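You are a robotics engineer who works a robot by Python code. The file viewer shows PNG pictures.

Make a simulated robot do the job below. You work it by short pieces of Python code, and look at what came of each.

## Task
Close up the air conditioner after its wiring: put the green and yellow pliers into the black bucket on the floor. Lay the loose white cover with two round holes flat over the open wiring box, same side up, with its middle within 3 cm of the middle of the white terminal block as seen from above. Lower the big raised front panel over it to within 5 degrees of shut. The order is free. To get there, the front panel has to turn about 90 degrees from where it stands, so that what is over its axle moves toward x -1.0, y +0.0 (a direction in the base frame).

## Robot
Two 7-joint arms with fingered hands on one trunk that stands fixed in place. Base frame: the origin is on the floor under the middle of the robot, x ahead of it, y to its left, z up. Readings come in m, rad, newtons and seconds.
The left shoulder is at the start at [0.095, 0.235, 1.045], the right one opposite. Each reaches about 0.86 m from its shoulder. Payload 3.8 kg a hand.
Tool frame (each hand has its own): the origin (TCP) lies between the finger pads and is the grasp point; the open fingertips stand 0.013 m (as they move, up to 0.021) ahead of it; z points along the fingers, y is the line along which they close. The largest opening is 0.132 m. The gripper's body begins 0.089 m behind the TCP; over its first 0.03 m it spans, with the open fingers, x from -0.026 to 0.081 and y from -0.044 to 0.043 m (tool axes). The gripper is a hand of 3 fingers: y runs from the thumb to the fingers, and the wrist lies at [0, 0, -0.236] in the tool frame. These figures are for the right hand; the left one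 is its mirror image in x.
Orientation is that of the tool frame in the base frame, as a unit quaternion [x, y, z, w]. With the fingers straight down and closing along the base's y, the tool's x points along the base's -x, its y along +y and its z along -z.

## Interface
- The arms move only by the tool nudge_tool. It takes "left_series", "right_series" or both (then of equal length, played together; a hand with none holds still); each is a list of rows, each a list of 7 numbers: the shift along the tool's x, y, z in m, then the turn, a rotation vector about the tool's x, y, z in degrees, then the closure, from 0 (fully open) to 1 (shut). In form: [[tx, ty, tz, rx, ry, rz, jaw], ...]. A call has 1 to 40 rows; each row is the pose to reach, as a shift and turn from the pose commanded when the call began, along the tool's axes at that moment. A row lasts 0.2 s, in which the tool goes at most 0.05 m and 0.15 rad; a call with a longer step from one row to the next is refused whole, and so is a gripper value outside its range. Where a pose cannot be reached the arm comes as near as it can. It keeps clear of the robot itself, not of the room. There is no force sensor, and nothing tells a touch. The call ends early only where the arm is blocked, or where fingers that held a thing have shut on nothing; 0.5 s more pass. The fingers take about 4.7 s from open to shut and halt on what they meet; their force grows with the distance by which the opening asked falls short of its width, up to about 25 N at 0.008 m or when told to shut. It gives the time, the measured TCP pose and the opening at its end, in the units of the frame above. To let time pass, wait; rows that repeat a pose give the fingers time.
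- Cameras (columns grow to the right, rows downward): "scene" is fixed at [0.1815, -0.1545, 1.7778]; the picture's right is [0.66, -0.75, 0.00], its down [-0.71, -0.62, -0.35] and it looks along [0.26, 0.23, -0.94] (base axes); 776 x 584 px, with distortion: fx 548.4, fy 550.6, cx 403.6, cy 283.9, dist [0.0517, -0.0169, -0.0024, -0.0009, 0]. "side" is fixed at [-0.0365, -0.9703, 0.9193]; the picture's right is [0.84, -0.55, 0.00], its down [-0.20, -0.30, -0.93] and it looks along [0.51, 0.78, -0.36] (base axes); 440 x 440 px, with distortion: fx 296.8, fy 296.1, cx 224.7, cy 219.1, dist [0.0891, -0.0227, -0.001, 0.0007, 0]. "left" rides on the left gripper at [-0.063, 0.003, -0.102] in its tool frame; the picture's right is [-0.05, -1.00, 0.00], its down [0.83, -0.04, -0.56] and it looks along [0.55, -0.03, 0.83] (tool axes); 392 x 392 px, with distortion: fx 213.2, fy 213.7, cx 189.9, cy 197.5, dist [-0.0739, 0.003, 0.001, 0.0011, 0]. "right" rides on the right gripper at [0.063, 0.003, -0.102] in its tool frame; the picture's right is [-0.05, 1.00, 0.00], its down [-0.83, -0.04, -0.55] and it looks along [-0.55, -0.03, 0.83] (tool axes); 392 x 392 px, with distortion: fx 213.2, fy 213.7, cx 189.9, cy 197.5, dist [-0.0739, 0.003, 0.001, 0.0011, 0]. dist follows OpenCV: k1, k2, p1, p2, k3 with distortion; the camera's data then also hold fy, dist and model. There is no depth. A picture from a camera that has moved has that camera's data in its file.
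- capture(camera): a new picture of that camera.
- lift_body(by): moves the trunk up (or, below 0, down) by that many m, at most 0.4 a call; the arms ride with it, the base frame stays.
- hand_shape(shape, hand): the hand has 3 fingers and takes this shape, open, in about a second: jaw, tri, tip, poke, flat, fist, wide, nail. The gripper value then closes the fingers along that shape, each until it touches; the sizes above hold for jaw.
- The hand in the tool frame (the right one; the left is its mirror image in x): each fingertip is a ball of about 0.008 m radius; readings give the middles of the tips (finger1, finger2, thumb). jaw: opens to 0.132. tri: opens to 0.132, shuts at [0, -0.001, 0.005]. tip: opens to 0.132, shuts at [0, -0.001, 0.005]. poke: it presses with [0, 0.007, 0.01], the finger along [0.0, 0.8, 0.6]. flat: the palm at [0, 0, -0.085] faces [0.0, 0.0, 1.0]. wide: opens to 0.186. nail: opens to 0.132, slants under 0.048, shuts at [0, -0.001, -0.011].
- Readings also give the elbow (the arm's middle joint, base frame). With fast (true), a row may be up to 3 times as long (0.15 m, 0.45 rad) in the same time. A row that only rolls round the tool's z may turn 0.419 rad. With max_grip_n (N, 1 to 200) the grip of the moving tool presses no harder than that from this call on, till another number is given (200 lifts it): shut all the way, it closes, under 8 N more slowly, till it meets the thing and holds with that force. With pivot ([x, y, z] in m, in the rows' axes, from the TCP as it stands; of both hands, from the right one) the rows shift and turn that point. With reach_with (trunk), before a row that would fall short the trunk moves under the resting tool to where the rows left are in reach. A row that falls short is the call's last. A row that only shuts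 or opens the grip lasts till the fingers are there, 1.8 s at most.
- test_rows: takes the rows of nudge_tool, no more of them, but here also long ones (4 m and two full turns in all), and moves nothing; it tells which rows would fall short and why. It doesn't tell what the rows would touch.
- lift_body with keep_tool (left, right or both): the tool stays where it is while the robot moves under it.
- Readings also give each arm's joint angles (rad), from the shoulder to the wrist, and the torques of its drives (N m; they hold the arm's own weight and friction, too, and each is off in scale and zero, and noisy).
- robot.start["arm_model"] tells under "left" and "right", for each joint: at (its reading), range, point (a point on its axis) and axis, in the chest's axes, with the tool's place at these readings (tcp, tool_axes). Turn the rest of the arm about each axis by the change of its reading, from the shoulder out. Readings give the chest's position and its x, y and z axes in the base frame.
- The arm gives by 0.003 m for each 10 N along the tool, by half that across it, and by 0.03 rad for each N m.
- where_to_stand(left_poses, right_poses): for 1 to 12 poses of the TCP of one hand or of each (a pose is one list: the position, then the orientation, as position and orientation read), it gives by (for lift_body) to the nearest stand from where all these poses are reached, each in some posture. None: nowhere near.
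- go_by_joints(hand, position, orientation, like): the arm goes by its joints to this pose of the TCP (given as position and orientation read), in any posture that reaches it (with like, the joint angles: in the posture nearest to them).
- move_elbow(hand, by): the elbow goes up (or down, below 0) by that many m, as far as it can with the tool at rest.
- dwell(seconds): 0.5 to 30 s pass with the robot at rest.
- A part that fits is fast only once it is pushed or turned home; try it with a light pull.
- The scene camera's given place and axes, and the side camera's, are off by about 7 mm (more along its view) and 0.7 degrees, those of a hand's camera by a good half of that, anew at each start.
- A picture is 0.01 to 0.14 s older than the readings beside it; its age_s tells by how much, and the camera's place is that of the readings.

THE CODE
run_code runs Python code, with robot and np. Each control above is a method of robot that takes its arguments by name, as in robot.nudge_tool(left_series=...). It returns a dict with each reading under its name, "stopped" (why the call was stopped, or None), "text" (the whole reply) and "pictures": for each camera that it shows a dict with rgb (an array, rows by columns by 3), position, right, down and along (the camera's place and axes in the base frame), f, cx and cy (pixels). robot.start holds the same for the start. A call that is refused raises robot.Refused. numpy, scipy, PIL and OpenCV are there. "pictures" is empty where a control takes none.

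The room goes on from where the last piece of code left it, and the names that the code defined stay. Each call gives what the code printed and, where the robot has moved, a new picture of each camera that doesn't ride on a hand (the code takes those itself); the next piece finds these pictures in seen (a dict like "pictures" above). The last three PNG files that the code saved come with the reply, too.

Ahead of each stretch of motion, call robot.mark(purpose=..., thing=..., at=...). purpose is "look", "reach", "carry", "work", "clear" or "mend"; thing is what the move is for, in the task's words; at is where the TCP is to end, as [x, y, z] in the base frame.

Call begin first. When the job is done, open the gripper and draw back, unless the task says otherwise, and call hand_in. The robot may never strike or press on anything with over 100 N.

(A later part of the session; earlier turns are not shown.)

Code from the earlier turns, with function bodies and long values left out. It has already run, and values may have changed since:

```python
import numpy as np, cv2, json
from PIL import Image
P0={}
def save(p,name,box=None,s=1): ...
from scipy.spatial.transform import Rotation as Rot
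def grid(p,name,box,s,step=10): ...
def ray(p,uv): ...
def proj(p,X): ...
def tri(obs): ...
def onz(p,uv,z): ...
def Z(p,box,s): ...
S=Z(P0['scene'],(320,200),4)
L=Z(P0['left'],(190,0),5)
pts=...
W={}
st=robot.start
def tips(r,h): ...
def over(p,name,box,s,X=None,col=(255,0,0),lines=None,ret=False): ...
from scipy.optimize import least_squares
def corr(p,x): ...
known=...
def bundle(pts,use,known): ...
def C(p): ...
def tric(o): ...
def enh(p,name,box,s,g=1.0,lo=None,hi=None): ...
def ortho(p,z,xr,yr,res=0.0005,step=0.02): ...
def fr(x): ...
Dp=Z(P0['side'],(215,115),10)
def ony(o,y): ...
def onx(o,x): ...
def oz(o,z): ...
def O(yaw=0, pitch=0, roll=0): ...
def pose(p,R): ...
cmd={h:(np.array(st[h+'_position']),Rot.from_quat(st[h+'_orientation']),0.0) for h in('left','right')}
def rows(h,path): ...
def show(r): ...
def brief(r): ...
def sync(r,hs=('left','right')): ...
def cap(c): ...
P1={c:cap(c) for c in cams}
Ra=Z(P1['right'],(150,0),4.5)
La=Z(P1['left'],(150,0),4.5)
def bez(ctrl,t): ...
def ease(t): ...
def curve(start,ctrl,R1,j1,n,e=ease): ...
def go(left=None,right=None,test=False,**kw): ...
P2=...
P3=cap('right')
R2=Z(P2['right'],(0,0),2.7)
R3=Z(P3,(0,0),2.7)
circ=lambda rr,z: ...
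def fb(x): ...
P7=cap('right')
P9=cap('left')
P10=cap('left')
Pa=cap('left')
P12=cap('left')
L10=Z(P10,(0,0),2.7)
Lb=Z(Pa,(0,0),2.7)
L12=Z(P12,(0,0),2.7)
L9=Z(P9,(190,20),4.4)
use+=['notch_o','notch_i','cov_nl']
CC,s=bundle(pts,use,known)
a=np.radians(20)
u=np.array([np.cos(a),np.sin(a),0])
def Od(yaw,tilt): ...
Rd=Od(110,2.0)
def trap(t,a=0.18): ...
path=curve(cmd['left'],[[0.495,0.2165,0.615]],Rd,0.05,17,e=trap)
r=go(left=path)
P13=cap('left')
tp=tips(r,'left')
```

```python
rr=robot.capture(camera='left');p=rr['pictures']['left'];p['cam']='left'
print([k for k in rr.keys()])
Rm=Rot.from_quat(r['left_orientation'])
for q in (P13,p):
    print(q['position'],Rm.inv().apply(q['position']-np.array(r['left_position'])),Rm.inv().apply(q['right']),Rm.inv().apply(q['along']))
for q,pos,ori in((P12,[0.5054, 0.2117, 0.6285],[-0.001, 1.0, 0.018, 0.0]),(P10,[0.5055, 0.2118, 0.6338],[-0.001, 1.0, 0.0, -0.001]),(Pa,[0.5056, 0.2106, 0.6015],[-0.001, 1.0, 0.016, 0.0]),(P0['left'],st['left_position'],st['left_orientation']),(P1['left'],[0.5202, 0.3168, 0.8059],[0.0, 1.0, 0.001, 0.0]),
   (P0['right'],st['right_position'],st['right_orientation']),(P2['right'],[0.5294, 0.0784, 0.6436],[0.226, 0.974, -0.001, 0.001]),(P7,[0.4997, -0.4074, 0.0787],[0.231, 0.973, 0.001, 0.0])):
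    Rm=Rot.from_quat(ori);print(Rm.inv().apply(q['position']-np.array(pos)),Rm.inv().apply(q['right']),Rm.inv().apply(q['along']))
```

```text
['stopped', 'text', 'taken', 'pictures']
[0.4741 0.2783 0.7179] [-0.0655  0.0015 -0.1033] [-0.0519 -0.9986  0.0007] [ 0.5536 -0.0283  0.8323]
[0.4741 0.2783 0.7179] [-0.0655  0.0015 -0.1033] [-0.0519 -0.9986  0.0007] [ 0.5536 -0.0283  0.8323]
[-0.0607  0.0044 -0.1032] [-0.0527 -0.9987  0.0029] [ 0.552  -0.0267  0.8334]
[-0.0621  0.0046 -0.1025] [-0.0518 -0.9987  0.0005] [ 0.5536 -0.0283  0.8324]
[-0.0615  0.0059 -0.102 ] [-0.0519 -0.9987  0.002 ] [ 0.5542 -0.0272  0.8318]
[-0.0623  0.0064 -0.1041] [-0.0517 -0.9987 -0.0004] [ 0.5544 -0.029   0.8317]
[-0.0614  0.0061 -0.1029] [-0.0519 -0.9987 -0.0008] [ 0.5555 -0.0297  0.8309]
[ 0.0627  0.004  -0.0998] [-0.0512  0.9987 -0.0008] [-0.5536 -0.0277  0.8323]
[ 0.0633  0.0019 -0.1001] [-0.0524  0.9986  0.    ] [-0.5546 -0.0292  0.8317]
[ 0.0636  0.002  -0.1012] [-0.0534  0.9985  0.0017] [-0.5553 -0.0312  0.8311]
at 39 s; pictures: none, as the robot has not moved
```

```python
mount={'left':np.array([-0.063,0.003,-0.102]),'right':np.array([0.063,0.003,-0.102])}
def fix(p,pos,ori): p['position']=np.array(pos)+Rot.from_quat(ori).apply(mount[p['cam']])
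for q,pos,ori in((P12,[0.5054, 0.2117, 0.6285],[-0.001, 1.0, 0.018, 0.0]),(P10,[0.5055, 0.2118, 0.6338],[-0.001, 1.0, 0.0, -0.001]),(Pa,[0.5056, 0.2106, 0.6015],[-0.001, 1.0, 0.016, 0.0]),(P0['left'],st['left_position'],st['left_orientation']),(P1['left'],[0.5202, 0.3168, 0.8059],[0.0, 1.0, 0.001, 0.0]),
   (P9,[0.5191, 0.3173, 0.7049],[-0.001, 1.0, 0.0, -0.001]),(P13,r['left_position'],r['left_orientation']),
   (P0['right'],st['right_position'],st['right_orientation']),(P1['right'],[0.5269, -0.1759, 0.8026],[0.001, 1.0, 0.0, -0.001]),(P2['right'],[0.5294, 0.0784, 0.6436],[0.226, 0.974, -0.001, 0.001]),(P3,[0.5303, 0.082, 0.5847],[0.226, 0.974, 0.0, 0.001])): fix(q,pos,ori)
def cap(c):
    p=robot.capture(camera=c)['pictures'][c];p['cam']=c
    if c in mount: fix(p,last[c+'_position'],last[c+'_orientation'])
    return p
L13=Z(P13,(0,0),2.7)
pts['slot1']+=[L13(261,579)];pts['slot2']+=[L13(255,607)];pts['filt_nr']+=[L13(284,807)];pts['grid1']+=[L13(562,727)]
pts['no2']=[L12(351,140),L13(851,472)];pts['ni2']=[L12(403,103),L13(846,518)];pts['nl2']=[L12(395,656),L13(255,227)];pts['h12']=[L12(615,620),L13(289,533)];pts['h22']=[L12(484,543),L13(431,432)]
use+=['no2','ni2','nl2','h12','h22']
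CC,s=bundle(pts,use,known);print(CC,s.cost)
for k in use:
    X,e=tric(pts[k]);W[k]=X;print(k,X,np.abs(np.array(e)).max())
over(C(P13),'a.png',(0,0,392,392),2.7,np.vstack([tp,tp*[1,1,0]+[0,0,0.595]]))
```

```text
{'scene': array([-0.0011, -0.0027, -0.0119,  0.0007, -0.0116,  0.001 ]), 'side': array([-0.0001,  0.0007, -0.0061, -0.0066,  0.001 , -0.002 ]), 'left': array([ 0.002 ,  0.003 , -0.0036,  0.0025, -0.0004, -0.0075]), 'right': array([ 0.0048, -0.0026,  0.0019,  0.0008,  0.0016, -0.0029])} 69.09813173678444
screw [ 0.4286 -0.0655  0.5914] 0.4
box_nr [ 0.4489 -0.1168  0.5895] 0.4
box_nl [ 0.4493 -0.0272  0.5907] 0.7
filt_nr [0.4713 0.0239 0.5893] 1.3
term [ 0.5379 -0.0574  0.579 ] 0.3
slotR [ 0.5127 -0.1523  0.59  ] 0.2
hole1 [0.4477 0.189  0.6003] 0.8
hole2 [0.4735 0.2302 0.5998] 1.1
slot1 [0.4424 0.1473 0.5894] 1.0
slot2 [0.4424 0.1345 0.5897] 1.6
box_fr [ 0.652  -0.1166  0.5905] 0.4
box_fl [0.652  0.0132 0.5901] 0.2
grid1 [0.5538 0.1217 0.5857] 2.5
motor [ 0.6037 -0.0316  0.5831] 0.3
pl_h1 [0.44   0.1021 0.5957] 0.2
pl_h2 [0.4602 0.1396 0.5959] 0.2
rib_in_top [ 0.6272 -0.0722  0.8174] 0.1
rib_in_bot [ 0.627  -0.0721  0.8091] 0.3
notch_o [0.5711 0.2591 0.5948] 1.4
notch_i [0.5779 0.2475 0.5951] 1.3
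cov_nl [0.4278 0.2589 0.6013] 2.2
no2 [0.5713 0.2495 0.5948] 0.3
ni2 [0.5785 0.2385 0.5952] 0.2
nl2 [0.4284 0.2455 0.6012] 0.3
h12 [0.4494 0.176  0.5993] 0.3
h22 [0.4744 0.2177 0.5987] 0.2
at 39 s; pictures: a.png
```

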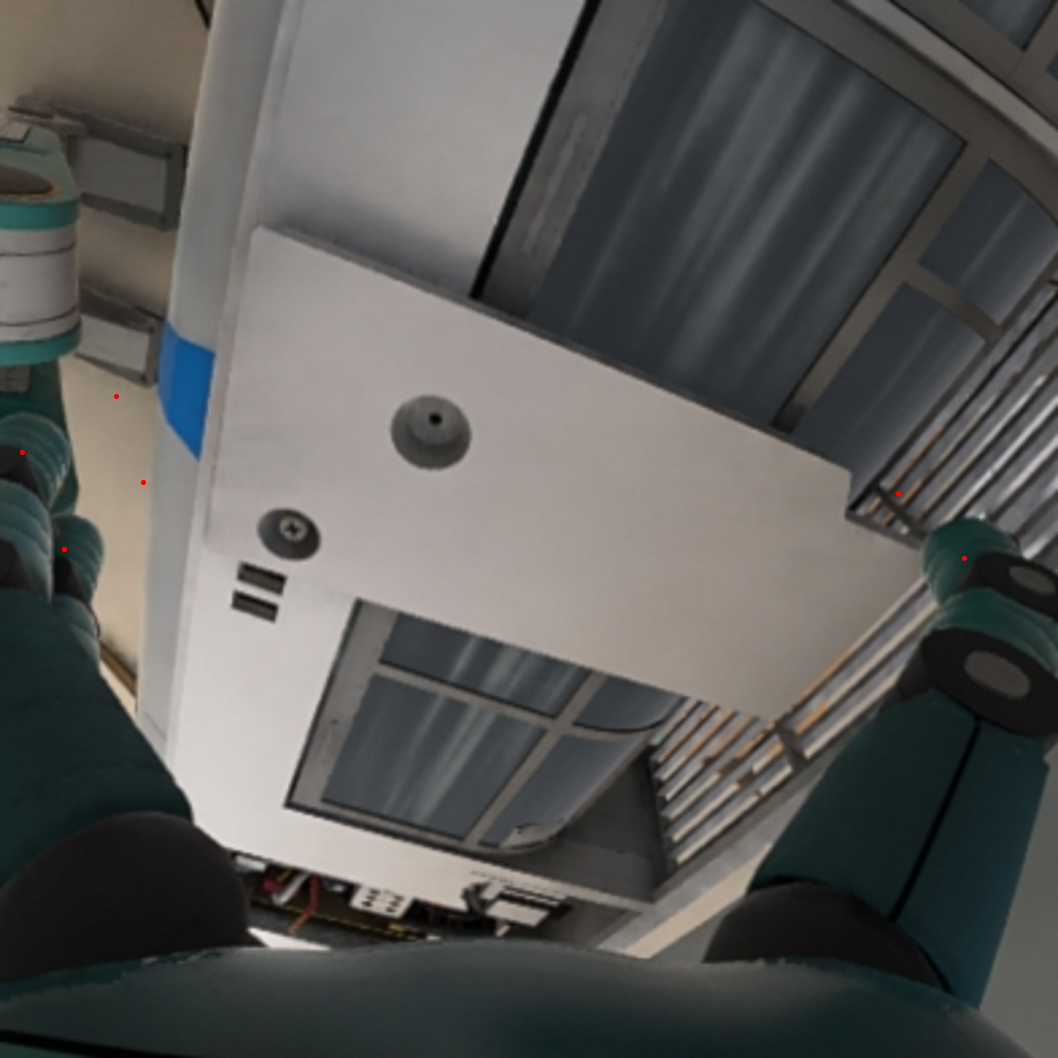

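```python
pd=np.array([0.495,0.217,0.5905])+0.0045*u
p0=cmd['left'][0]
path=[(p0+(pd-p0)*np.array([sxy,sxy,sz]),Rd,j) for sxy,sz,j in((0.4,0.15,0.075),(0.85,0.45,0.10),(1,0.75,0.10),(1,0.93,0.10),(1,1,0.10))]
r=go(left=path)
P14=cap('left')
tp=tips(r,'left');print(tp)
over(C(P14),'a.png',(0,0,392,392),2.7,tp)
save(cap('side'),'b.png',(140,130,230,205),11)
```

```text
left err [-0.0027 -0.0011  0.0003] [-0.1024 -0.207   0.0461]
t 40.3 stopped None
left [0.4965, 0.2174, 0.5908] [0.819, -0.574, -0.012, 0.014] open 0.1685 wide tips [[-0.012, 0.0915, -0.0057], [0.0115, 0.0918, -0.0057], [0.0002, -0.0929, -0.0088]] 
  q [2.304, 1.52, -1.182, 2.152, -1.29, 1.667, 1.539] tau [10.29, 3.6, 6.75, -1.37, -0.04, 0.05, 0.0] elbow [0.3699, 0.4823, 0.7927]
right [0.4994, -0.4, 0.3622] [0.232, 0.973, 0.0, -0.001] open 0.0603 nail tips [[0.0125, 0.038, -0.0027], [-0.0113, 0.0381, -0.0009], [0.0, -0.0388, -0.0035]] 
  q [1.208, 1.728, -0.812, 1.955, 1.457, -1.122, -0.436] tau [9.16, 13.47, 4.49, 0.51, 0.27, -0.11, 0.23] elbow [0.2733, -0.5413, 0.7284]
chest [0.1233, -0.0004, 0.7408] [0.6795, 0.0, -0.7337] [-0.045, 0.437]
[[0.4067 0.1975 0.5999]
 [0.4144 0.1753 0.5998]
 [0.5841 0.249  0.5962]]
at 40 s; pictures: scene, side, a.png, b.png
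```

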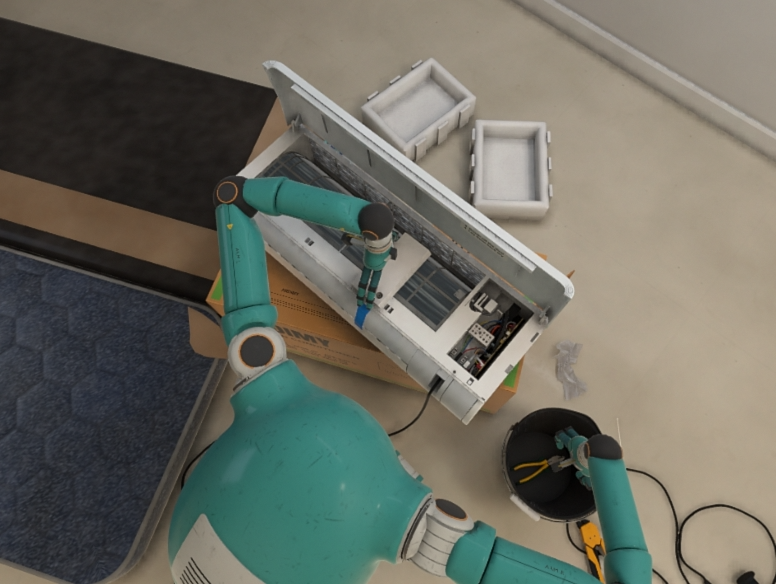

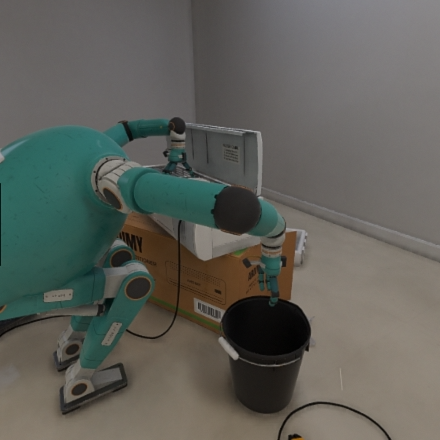

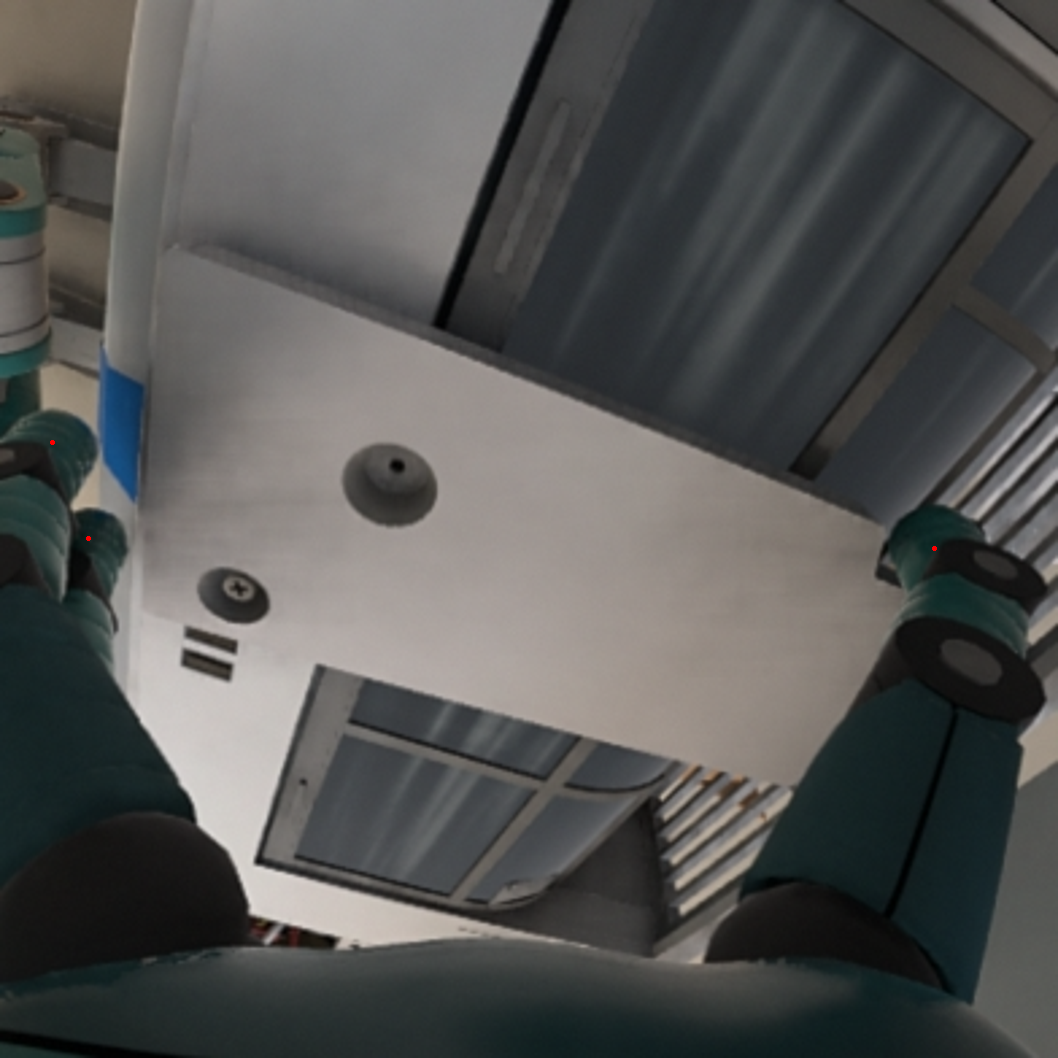

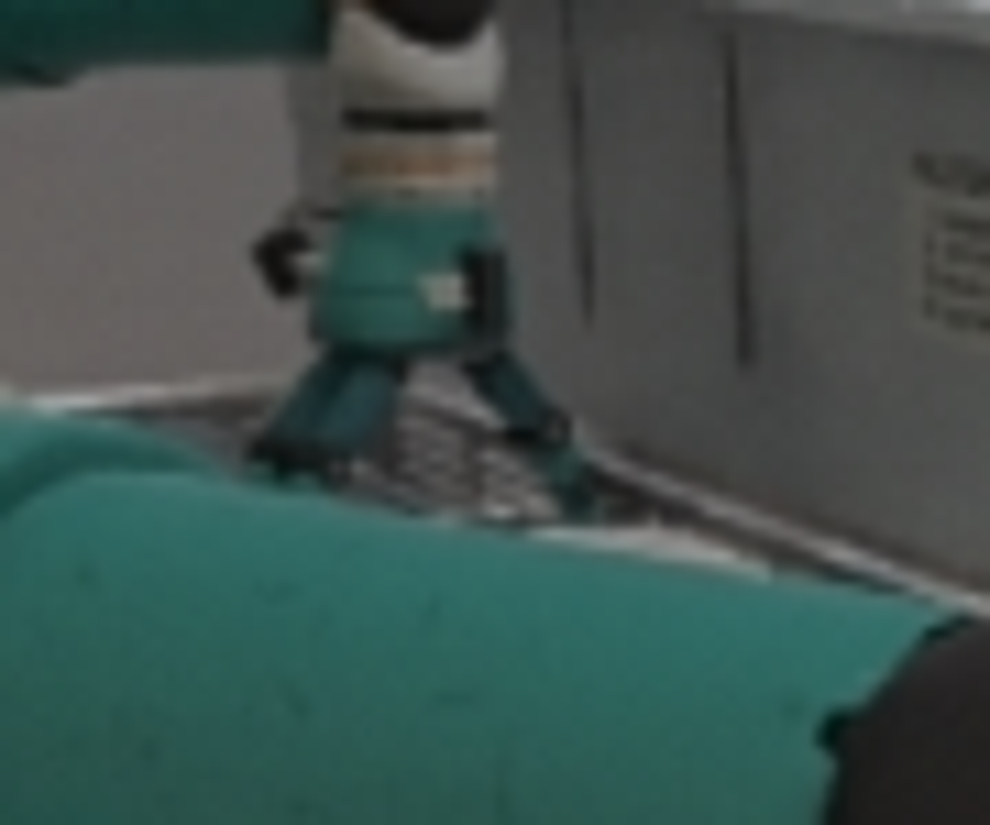

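```python
L14=Z(P14,(0,0),2.7);print(oz(L14(390,484),0.5987),oz(L14(233,595),0.5993))
Rd=Od(110,2.7);pd=pd+[-0.001,0,-0.001]
r=go(left=[(pd,Rd,0.10),(pd,Rd,0.34)],max_grip_n=10)
P15=cap('left')
tp=tips(r,'left');print(tp)
over(C(P15),'a.png',(0,0,392,392),2.7,tp)
```

```text
[0.4732 0.2162 0.5987] [0.4478 0.1733 0.5993]
left err [0.0003 0.0002 0.0025] [0.3818 0.0836 0.0517]
t 41.7 stopped None
left [0.4985, 0.2187, 0.592] [0.819, -0.574, -0.011, 0.017] open 0.15 wide tips [[-0.0117, 0.0808, 0.0007], [0.0117, 0.0863, -0.002], [-0.0005, -0.0852, -0.0026]] 
  q [2.302, 1.525, -1.18, 2.15, -1.285, 1.665, 1.531] tau [9.57, 3.05, 5.7, -1.2, 0.22, 0.02, 0.08] elbow [0.3711, 0.4851, 0.7925]
right [0.4993, -0.4, 0.3623] [0.232, 0.973, 0.0, -0.001] open 0.0603 nail tips [[0.0125, 0.038, -0.0027], [-0.0113, 0.0381, -0.0009], [0.0, -0.0388, -0.0035]] 
  q [1.208, 1.728, -0.812, 1.955, 1.457, -1.122, -0.436] tau [9.24, 13.02, 4.47, 0.43, 0.26, -0.14, 0.25] elbow [0.2733, -0.5413, 0.7284]
chest [0.1232, -0.0005, 0.7408] [0.6797, 0.0001, -0.7335] [-0.045, 0.437]
[[0.4186 0.2021 0.5946]
 [0.4215 0.1783 0.5975]
 [0.5784 0.2483 0.5912]]
at 42 s; pictures: scene, side, a.png
```

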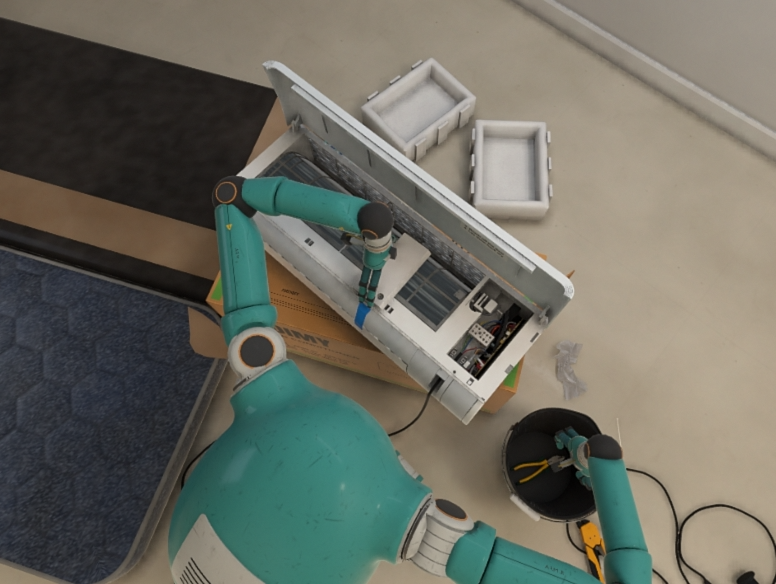

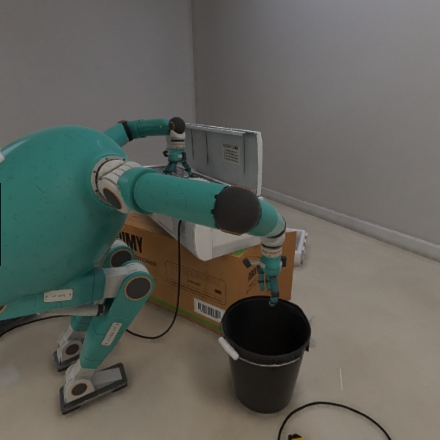

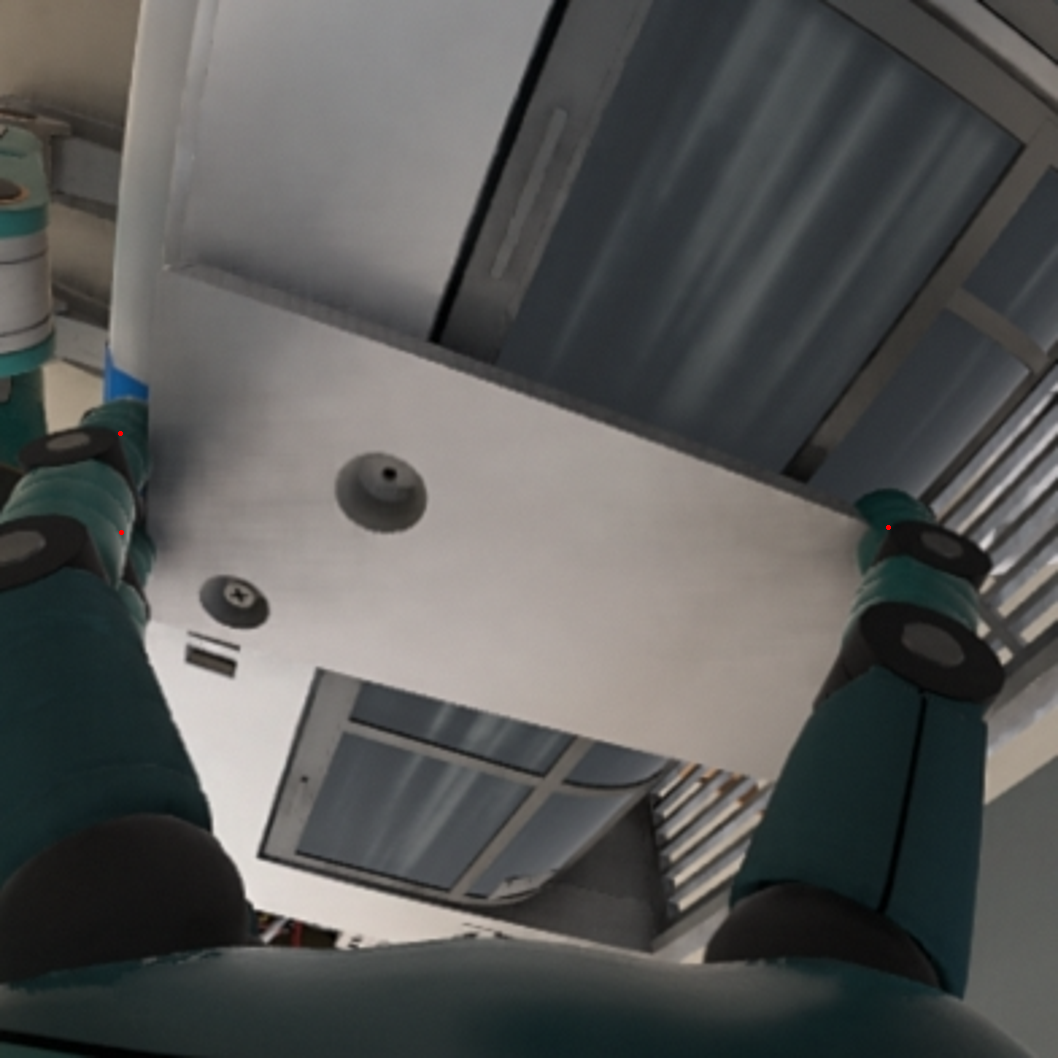

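```python
robot.mark(purpose='carry',thing='white cover with two round holes',at=[0.515,-0.045,0.597])
r=go(left=[(pd+[0,0,dz],Rd,0.34) for dz in (0.004,0.010,0.017,0.025,0.032)])
P16=cap('left')
tp=tips(r,'left');print(tp)
over(C(P16),'a.png',(0,0,392,392),2.7,tp)
S16=cap('scene');save(S16,'b.png',(320,200,570,430),4)
```

```text
left err [-0.0001  0.0015  0.0004] [-0.0044 -0.0643 -0.0457]
t 43.2 stopped None
left [0.4981, 0.22, 0.6219] [0.819, -0.573, -0.014, 0.019] open 0.15 wide tips [[-0.0122, 0.0804, 0.002], [0.0117, 0.0863, -0.002], [-0.0004, -0.084, -0.0017]] 
  q [2.375, 1.52, -1.178, 2.115, -1.223, 1.719, 1.527] tau [10.69, 2.36, 7.18, -2.18, 0.06, 0.07, -0.06] elbow [0.367, 0.4817, 0.8023]
right [0.4995, -0.4, 0.3621] [0.232, 0.973, 0.0, -0.001] open 0.0603 nail tips [[0.0125, 0.038, -0.0027], [-0.0113, 0.0381, -0.0009], [0.0, -0.0388, -0.0035]] 
  q [1.208, 1.721, -0.813, 1.95, 1.454, -1.122, -0.436] tau [8.88, 12.91, 4.47, 0.43, 0.28, -0.1, 0.24] elbow [0.2733, -0.5413, 0.7284]
chest [0.124, -0.0001, 0.7427] [0.6802, 0.0, -0.733] [-0.045, 0.437]
[[0.4184 0.2039 0.6237]
 [0.4212 0.1795 0.628 ]
 [0.5769 0.2492 0.6196]]
at 43 s; pictures: scene, side, a.png, b.png
```

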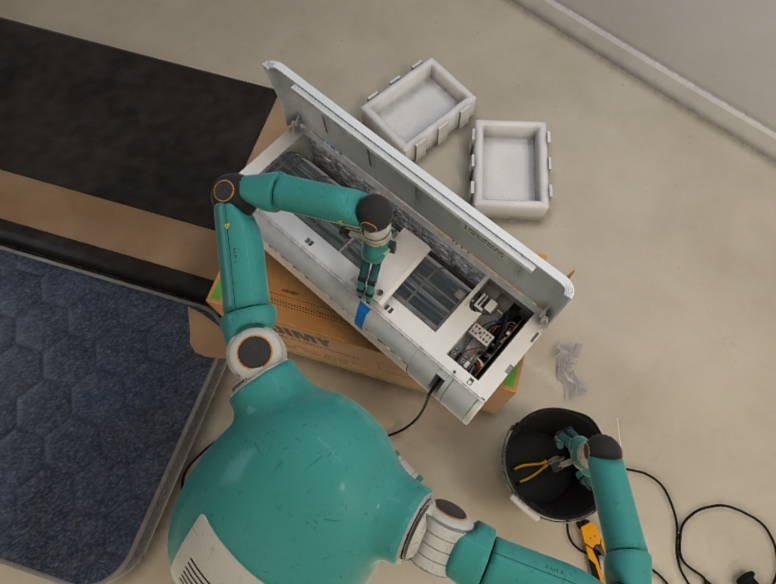

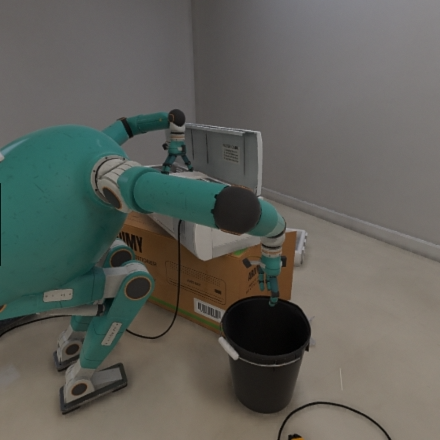

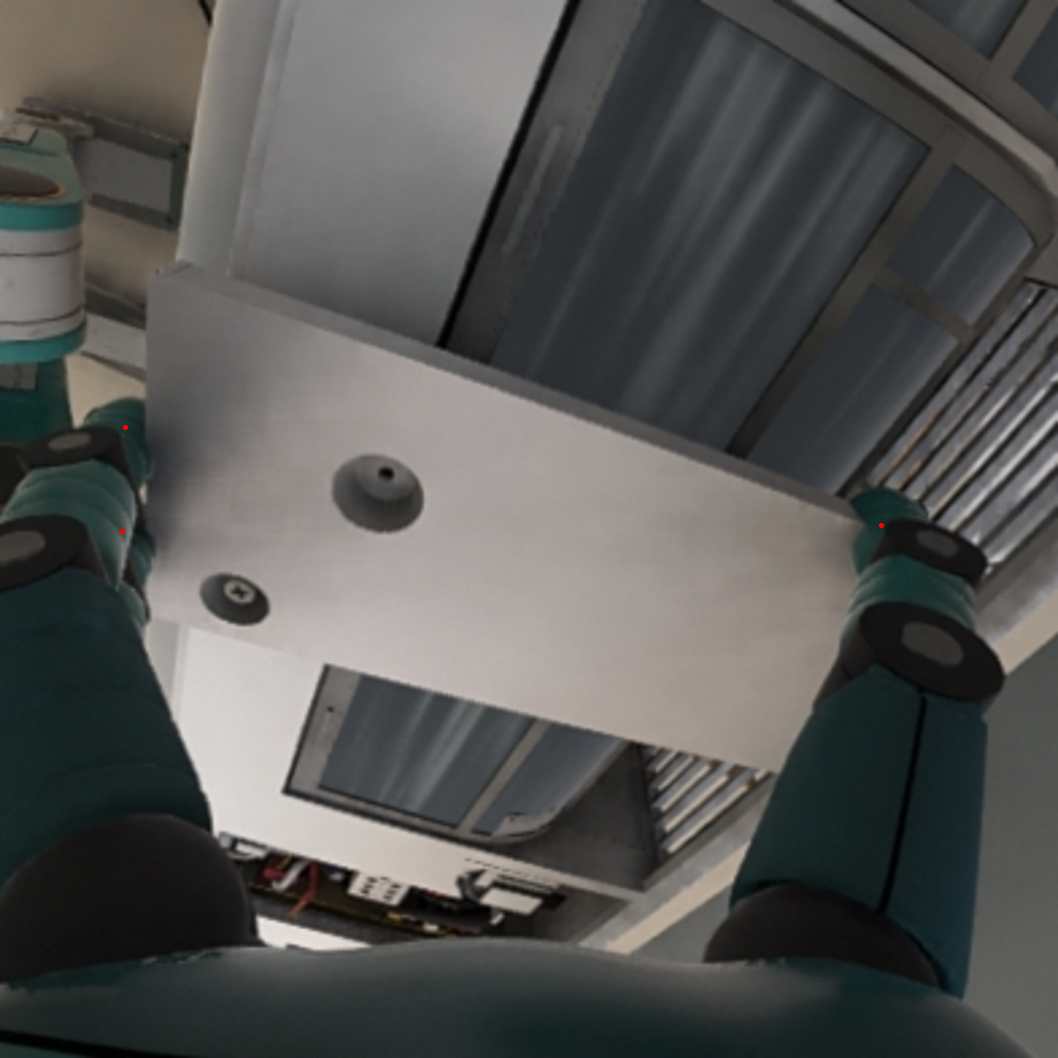

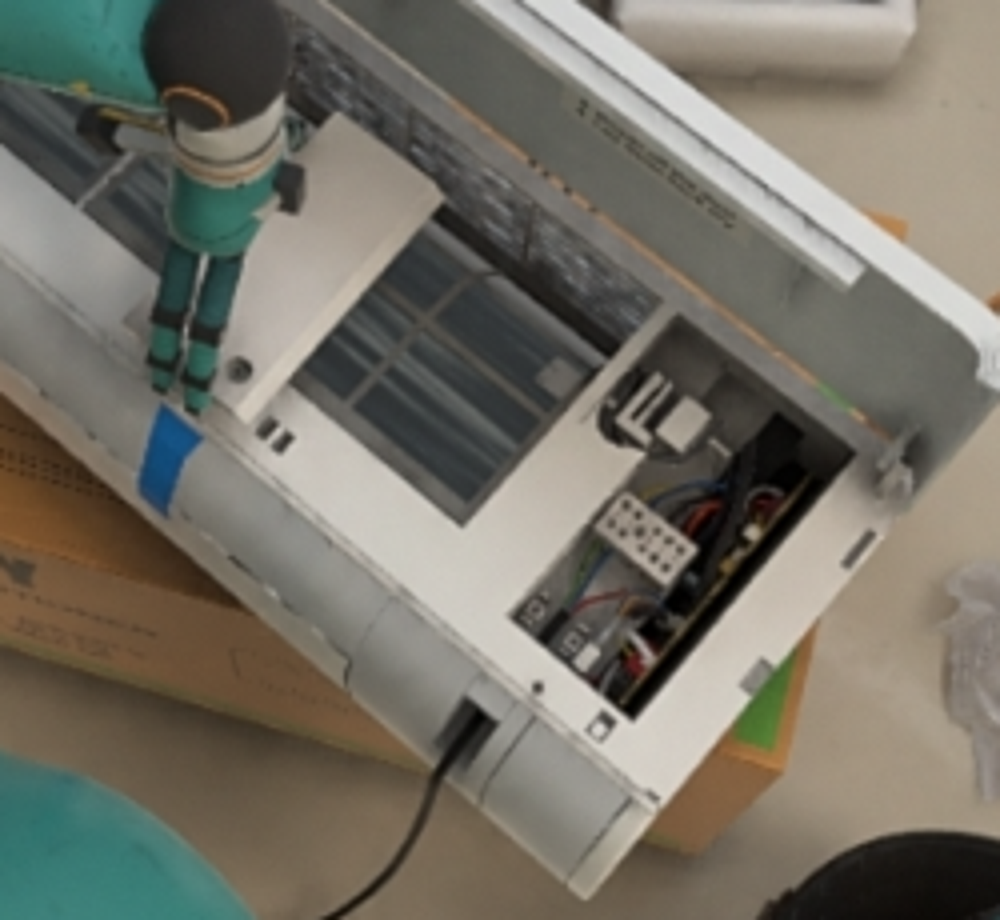

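```python
pts['cov_fl']=[S(331,122),L(181,240),La(452,180),L9(387,45)]
for k in('cov_fl','cov_fr'): W[k],e=tric(pts[k]);print(k,W[k],np.abs(np.array(e)).max())
top=np.array([W[k] for k in('hole1','hole2','notch_o','notch_i','cov_nl','cov_fl')])
cf=np.linalg.lstsq(np.c_[top[:,0]-0.52,np.ones(6)],top[:,2],rcond=None)[0];print(cf)
R0=Rot.from_euler('y',-np.arctan(cf[0]));c0=np.array([0.5195,0.2125,cf[1]])
M={k:R0.inv().apply(W[k]-c0) for k in('hole1','hole2','notch_o','notch_i','cov_nl','cov_fl','cov_fr')};print(M)
def fitcover(obs,x0):
    def f(x):
        Rr=Rot.from_euler('xyz',x[3:],degrees=True)
        return np.concatenate([proj(C(p),x[:3]+Rr.apply(M[k]))[0]-uv for k,(p,uv) in obs])
    s=least_squares(f,x0,x_scale=[.001]*3+[1]*3);print(s.x,np.round(s.fun,1));return s.x[:3],Rot.from_euler('xyz',s.x[3:],degrees=True)
L16=Z(P16,(0,0),2.7);Sx=Z(S16,(320,200),4)
cp_,cR=fitcover([('hole1',L16(235,598)),('hole2',L16(377,493)),('cov_nl',L16(156,277)),('notch_o',L16(863,522)),('hole1',Sx(239,369)),('cov_nl',Sx(123,320)),('cov_fl',Sx(338,112)),('cov_fr',Sx(445,199))],[0.52,0.205,0.628,0,2,3])
tpz=np.array(last['left_position']);tR=Rot.from_quat(last['left_orientation'])
relp=cR.inv().apply(tpz-cp_);relR=cR.inv()*tR
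print(relp,cR.inv().apply(tp-cp_))
a=over(P2['right'],'',(50,280,130,360),6,ret=True);b=over(P1['right'],'',(180,160,260,240),6,ret=True)
im=Image.new('RGB',(960,480));im.paste(a,(0,0));im.paste(b,(480,0));im.save('a.png')
```

```text
cov_fl [0.6109 0.2467 0.5924] 0.6
cov_fr [0.6102 0.1666 0.5857] 0.5
[-0.0465  0.5972]
{'hole1': array([-0.0719, -0.0235, -0.0002]), 'hole2': array([-0.0461,  0.0177,  0.0005]), 'notch_o': array([0.0516, 0.0466, 0.    ]), 'notch_i': array([0.0584, 0.035 , 0.0006]), 'cov_nl': array([-0.0917,  0.0464, -0.0002]), 'cov_fl': array([ 0.0915,  0.0342, -0.0005]), 'cov_fr': array([ 0.0911, -0.0459, -0.0073])}
[0.52   0.1995 0.6251 1.4813 3.2338 3.0644] [ 0.7  0.1  0.5  0.3 -0.5 -0.6 -0.8  0.3  0.1 -0.1 -0.4  0.3  0.1 -0.2
 -0.1 -1.1]
[-0.0206  0.0216 -0.0049] [[-0.101   0.0097 -0.0074]
 [-0.0997 -0.0147 -0.0024]
 [ 0.0596  0.0465 -0.0033]]
at 43 s; pictures: a.png
```

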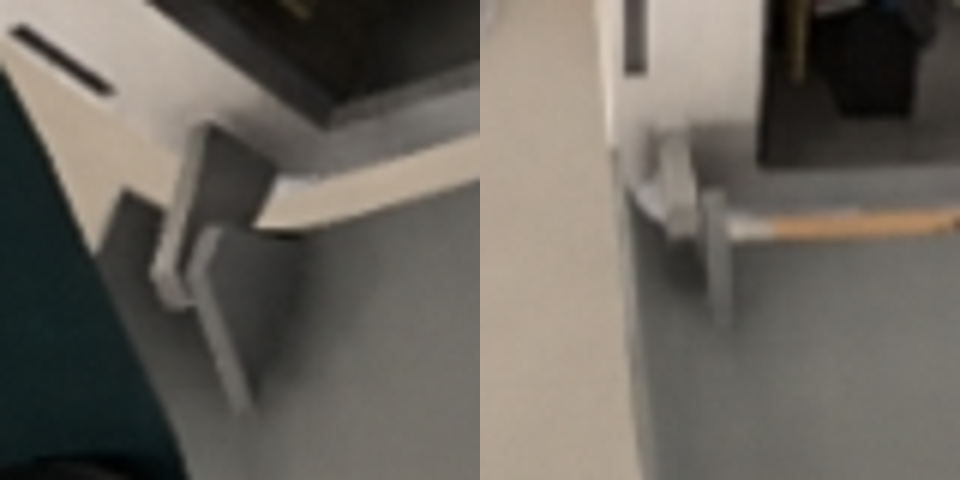

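```python
H2=Z(P2['right'],(50,280),6);H1=Z(P1['right'],(180,160),6)
for k,o in {'br_topfront':[H2(158,268),H1(203,208)],'br_toprear':[H2(172,305),H1(200,235)],'br_base':[H2(202,124),H1(193,137)],'arm_fb':[H2(212,227),H1(232,190)],'arm_ft':[H2(195,270),H1(235,215)],'arm_top':[H2(243,412),H1(242,325)],'skirt_b':[H2(122,187),H1(143,180),Dp(420,805)]}.items():
    print(k,tric(o))
print(ony(H2(303,238),-0.128),onx(H2(470,178),0.662),onx(H1(400,235),0.662))
save(cap('side'),'a.png',(235,175,275,205),24)
```

```text
br_topfront (array([ 0.6435, -0.1411,  0.6214]), [array([0.3, 0.4]), array([-0.1, -0.3])])
br_toprear (array([ 0.6499, -0.142 ,  0.6256]), [array([-0.1, -0.1]), array([0. , 0.1])])
br_base (array([ 0.64  , -0.1411,  0.5907]), [array([0.1, 0.2]), array([-0.1, -0.2])])
arm_fb (array([ 0.6451, -0.1323,  0.6127]), [array([-0.3, -0.4]), array([0.1, 0.4])])
arm_ft (array([ 0.6461, -0.1327,  0.622 ]), [array([0.1, 0.2]), array([-0. , -0.1])])
arm_top (array([ 0.6681, -0.1323,  0.641 ]), [array([-0.1, -0.2]), array([0.1, 0.2])])
skirt_b (array([ 0.6405, -0.1567,  0.6039]), [array([1.9, 1.8]), array([-0.7, -2.7]), array([ 0.2, -0.3])])
[ 0.6662 -0.128   0.6069] [ 0.662  -0.077   0.6069] [ 0.662  -0.0859  0.6115]
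at 43 s; pictures: a.png
```

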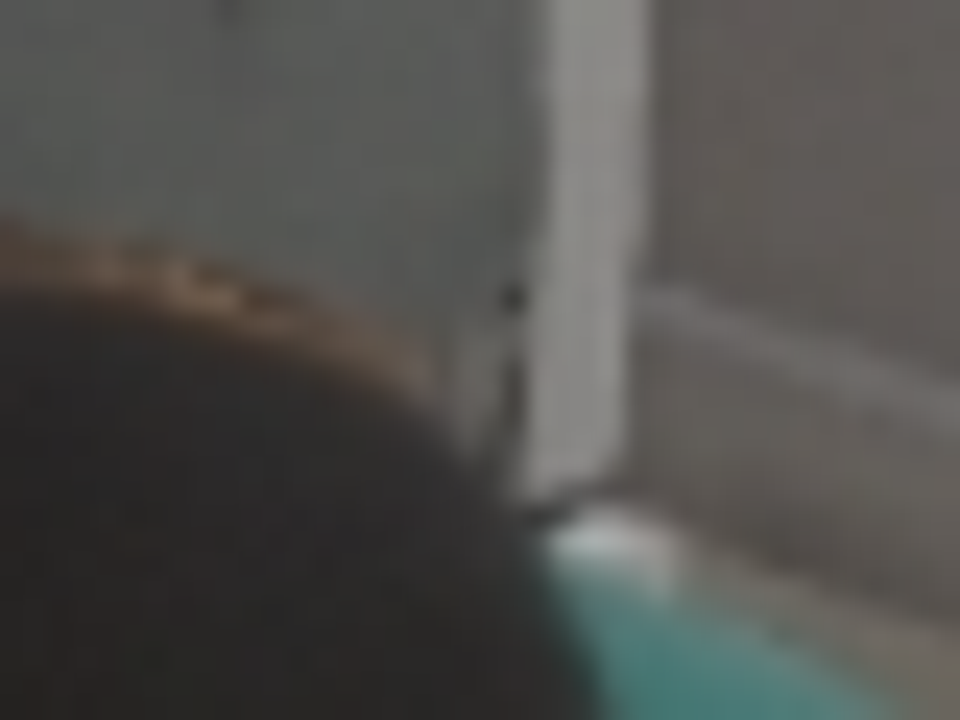

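```python
cT=np.array([0.532,-0.069,0.6032]);cRT=Rot.from_euler('xyz',[1.0,1.7,-7],degrees=True)
pT=cT+cRT.apply(relp);RT=cRT*relR;print(pT)
robot.mark(purpose='carry',thing='white cover with two round holes',at=[float(x) for x in pT])
path=curve(cmd['left'],[[0.503,0.12,0.635],pT+[0,0.02,0.035],pT+[0,0,0.014]],RT,0.34,16)
t=go(left=path+[(pT,RT,0.34)],test=True)
if 'every row' in t['text']:
    r=go(left=path)
    P17=cap('left');S17=cap('scene')
    tp=tips(r,'left');print(tp)
    over(C(P17),'a.png',(0,0,392,392),2.7,tp)
    save(S17,'b.png',(420,265,560,405),7)
```

```text
[ 0.5141 -0.045   0.5993]
every row is in reach
left fingertips at the last pose, as now bent (base frame): [[0.433, -0.048, 0.599], [0.431, -0.072, 0.603], [0.596, -0.031, 0.598]]
left err [-0.0007 -0.0012 -0.001 ] [0.162  0.0263 0.1646]
t 46.9 stopped None
left [0.5134, -0.0462, 0.6123] [0.765, -0.644, -0.001, 0.013] open 0.1501 wide tips [[-0.012, 0.0791, 0.0011], [0.0117, 0.0863, -0.002], [-0.0004, -0.084, -0.0017]] 
  q [2.532, 0.707, -1.279, 1.7, -1.349, 1.674, 1.74] tau [17.21, 3.62, 7.9, -0.89, 0.11, 0.01, 0.06] elbow [0.4895, 0.2536, 0.8065]
right [0.5004, -0.4005, 0.3622] [0.232, 0.973, 0.0, -0.001] open 0.0603 nail tips [[0.0125, 0.038, -0.0027], [-0.0113, 0.0381, -0.0009], [0.0, -0.0388, -0.0035]] 
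  q [1.208, 1.724, -0.813, 1.951, 1.456, -1.122, -0.436] tau [9.06, 13.69, 4.63, 0.89, 0.38, -0.1, 0.26] elbow [0.2733, -0.5413, 0.7284]
chest [0.1232, -0.0008, 0.7414] [0.6797, 0.0, -0.7334] [-0.045, 0.437]
[[ 0.4334 -0.0479  0.6127]
 [ 0.4304 -0.0724  0.6163]
 [ 0.5961 -0.0315  0.6122]]
at 47 s; pictures: scene, side, a.png, b.png
```

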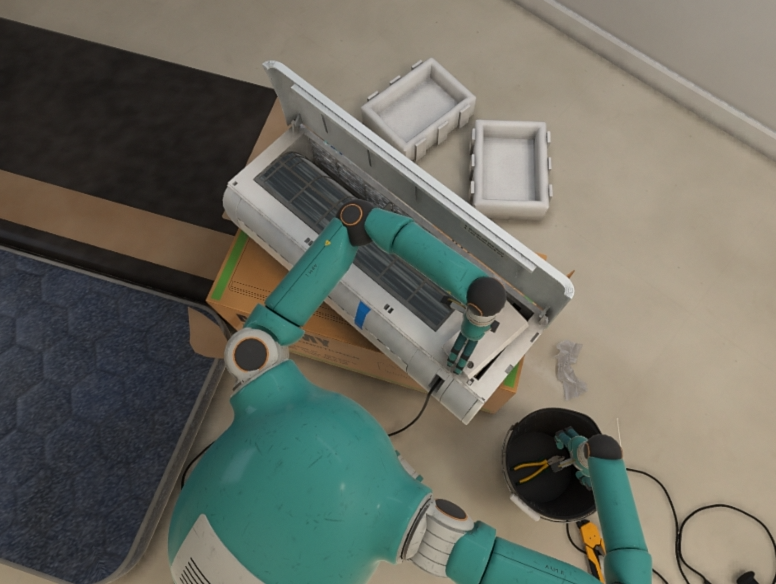

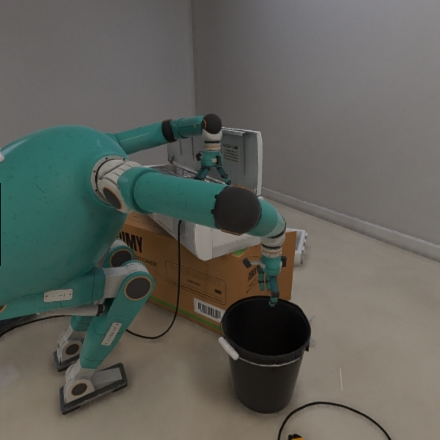

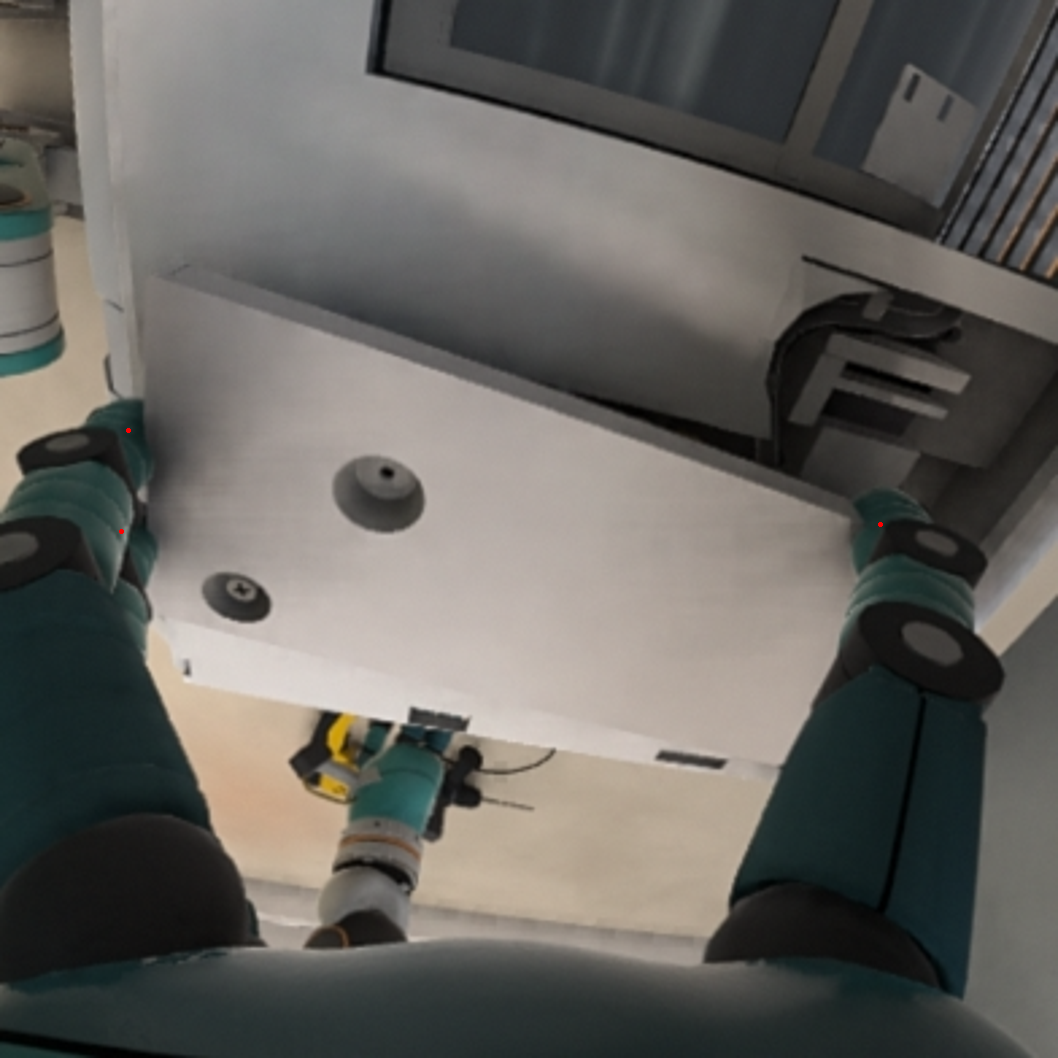

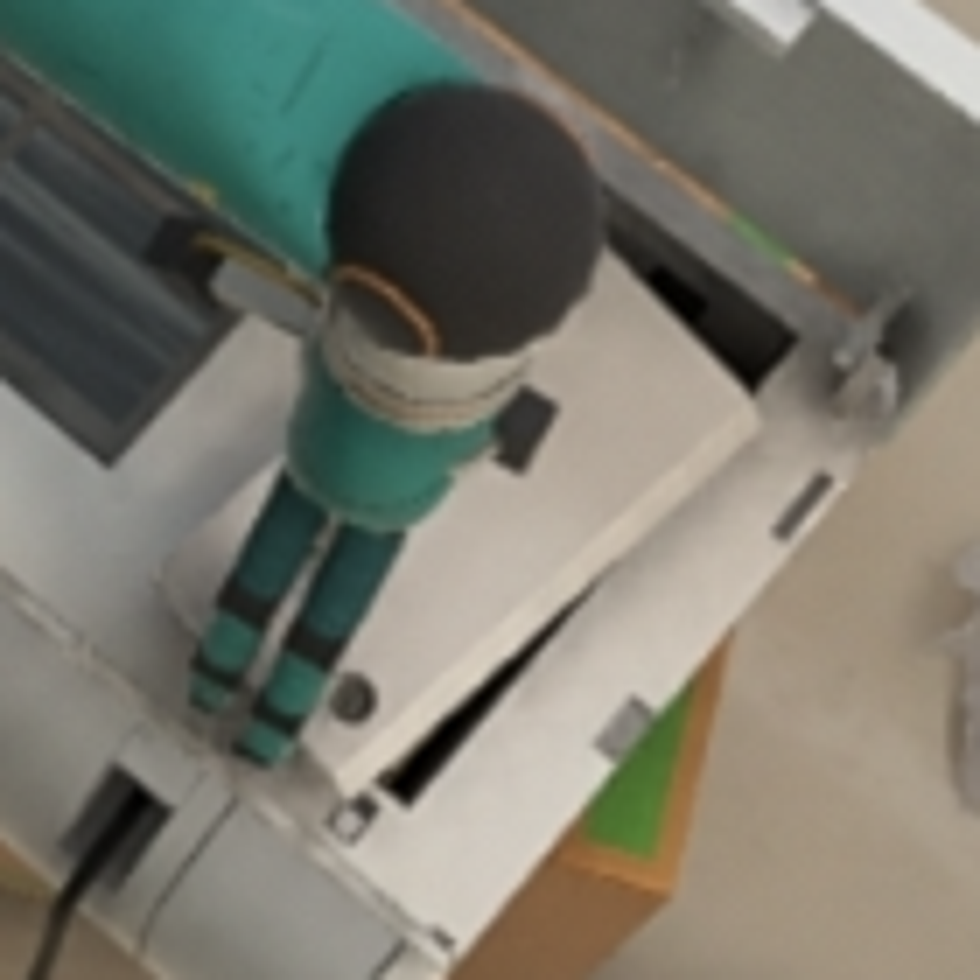

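```python
L17=Z(P17,(0,0),2.7);Sx=Z(S17,(420,265),7)
cp_,cR=fitcover([('hole1',L17(237,597)),('hole2',L17(378,493)),('cov_nl',L17(154,276)),('hole1',Sx(352,697)),('cov_nl',Sx(160,576)),('cov_fr',Sx(762,421))],[0.53,-0.07,0.617,0,2,-7])
print('button',oz(Ra(413,137),0.591),oz(Ra(413,153),0.591))
pT=pT+[0.004,0,0]
robot.mark(purpose='carry',thing='white cover with two round holes',at=[float(x) for x in pT])
p0=cmd['left'][0]
r=go(left=[(p0+(pT-p0)*np.array([a_,a_,b_]),RT,0.34) for a_,b_ in((0.5,0.25),(1,0.6),(1,0.85),(1,1))])
P18=cap('left');tp=tips(r,'left');print(tp)
over(C(P18),'a.png',(0,0,392,392),2.7,tp)
save(cap('scene'),'b.png',(420,265,560,405),7)
```

```text
[ 0.5314 -0.07    0.6161  1.2951  1.5183 -6.9328] [ 0.3  0.2  0.1 -0.  -0.2 -0.1  0.2  0.5 -1.1 -0.   0.5  0.3]
button [ 0.4326 -0.1055  0.591 ] [ 0.4363 -0.1053  0.591 ]
left err [ 0.0009 -0.0009 -0.0003] [0.0742 0.0999 0.1649]
t 48.0 stopped None
left [0.519, -0.0459, 0.599] [0.765, -0.644, -0.001, 0.014] open 0.1466 wide tips [[-0.012, 0.0788, 0.0022], [0.0122, 0.0853, -0.0012], [-0.0002, -0.0854, -0.0015]] 
  q [2.51, 0.707, -1.292, 1.7, -1.374, 1.655, 1.733] tau [16.64, 3.58, 8.06, -1.17, 0.04, 0.02, -0.04] elbow [0.4892, 0.254, 0.8006]
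right [0.5003, -0.4006, 0.3625] [0.232, 0.973, 0.0, -0.001] open 0.0603 nail tips [[0.0125, 0.038, -0.0027], [-0.0113, 0.0381, -0.0009], [0.0, -0.0388, -0.0035]] 
  q [1.208, 1.724, -0.812, 1.953, 1.456, -1.122, -0.436] tau [9.33, 13.1, 4.55, 0.41, 0.23, -0.12, 0.26] elbow [0.2733, -0.5413, 0.7284]
chest [0.1231, -0.0008, 0.7415] [0.6799, 0.0, -0.7333] [-0.045, 0.437]
[[ 0.4393 -0.0475  0.5984]
 [ 0.4371 -0.0724  0.6023]
 [ 0.6031 -0.0311  0.5986]]
at 48 s; pictures: scene, side, a.png, b.png
```

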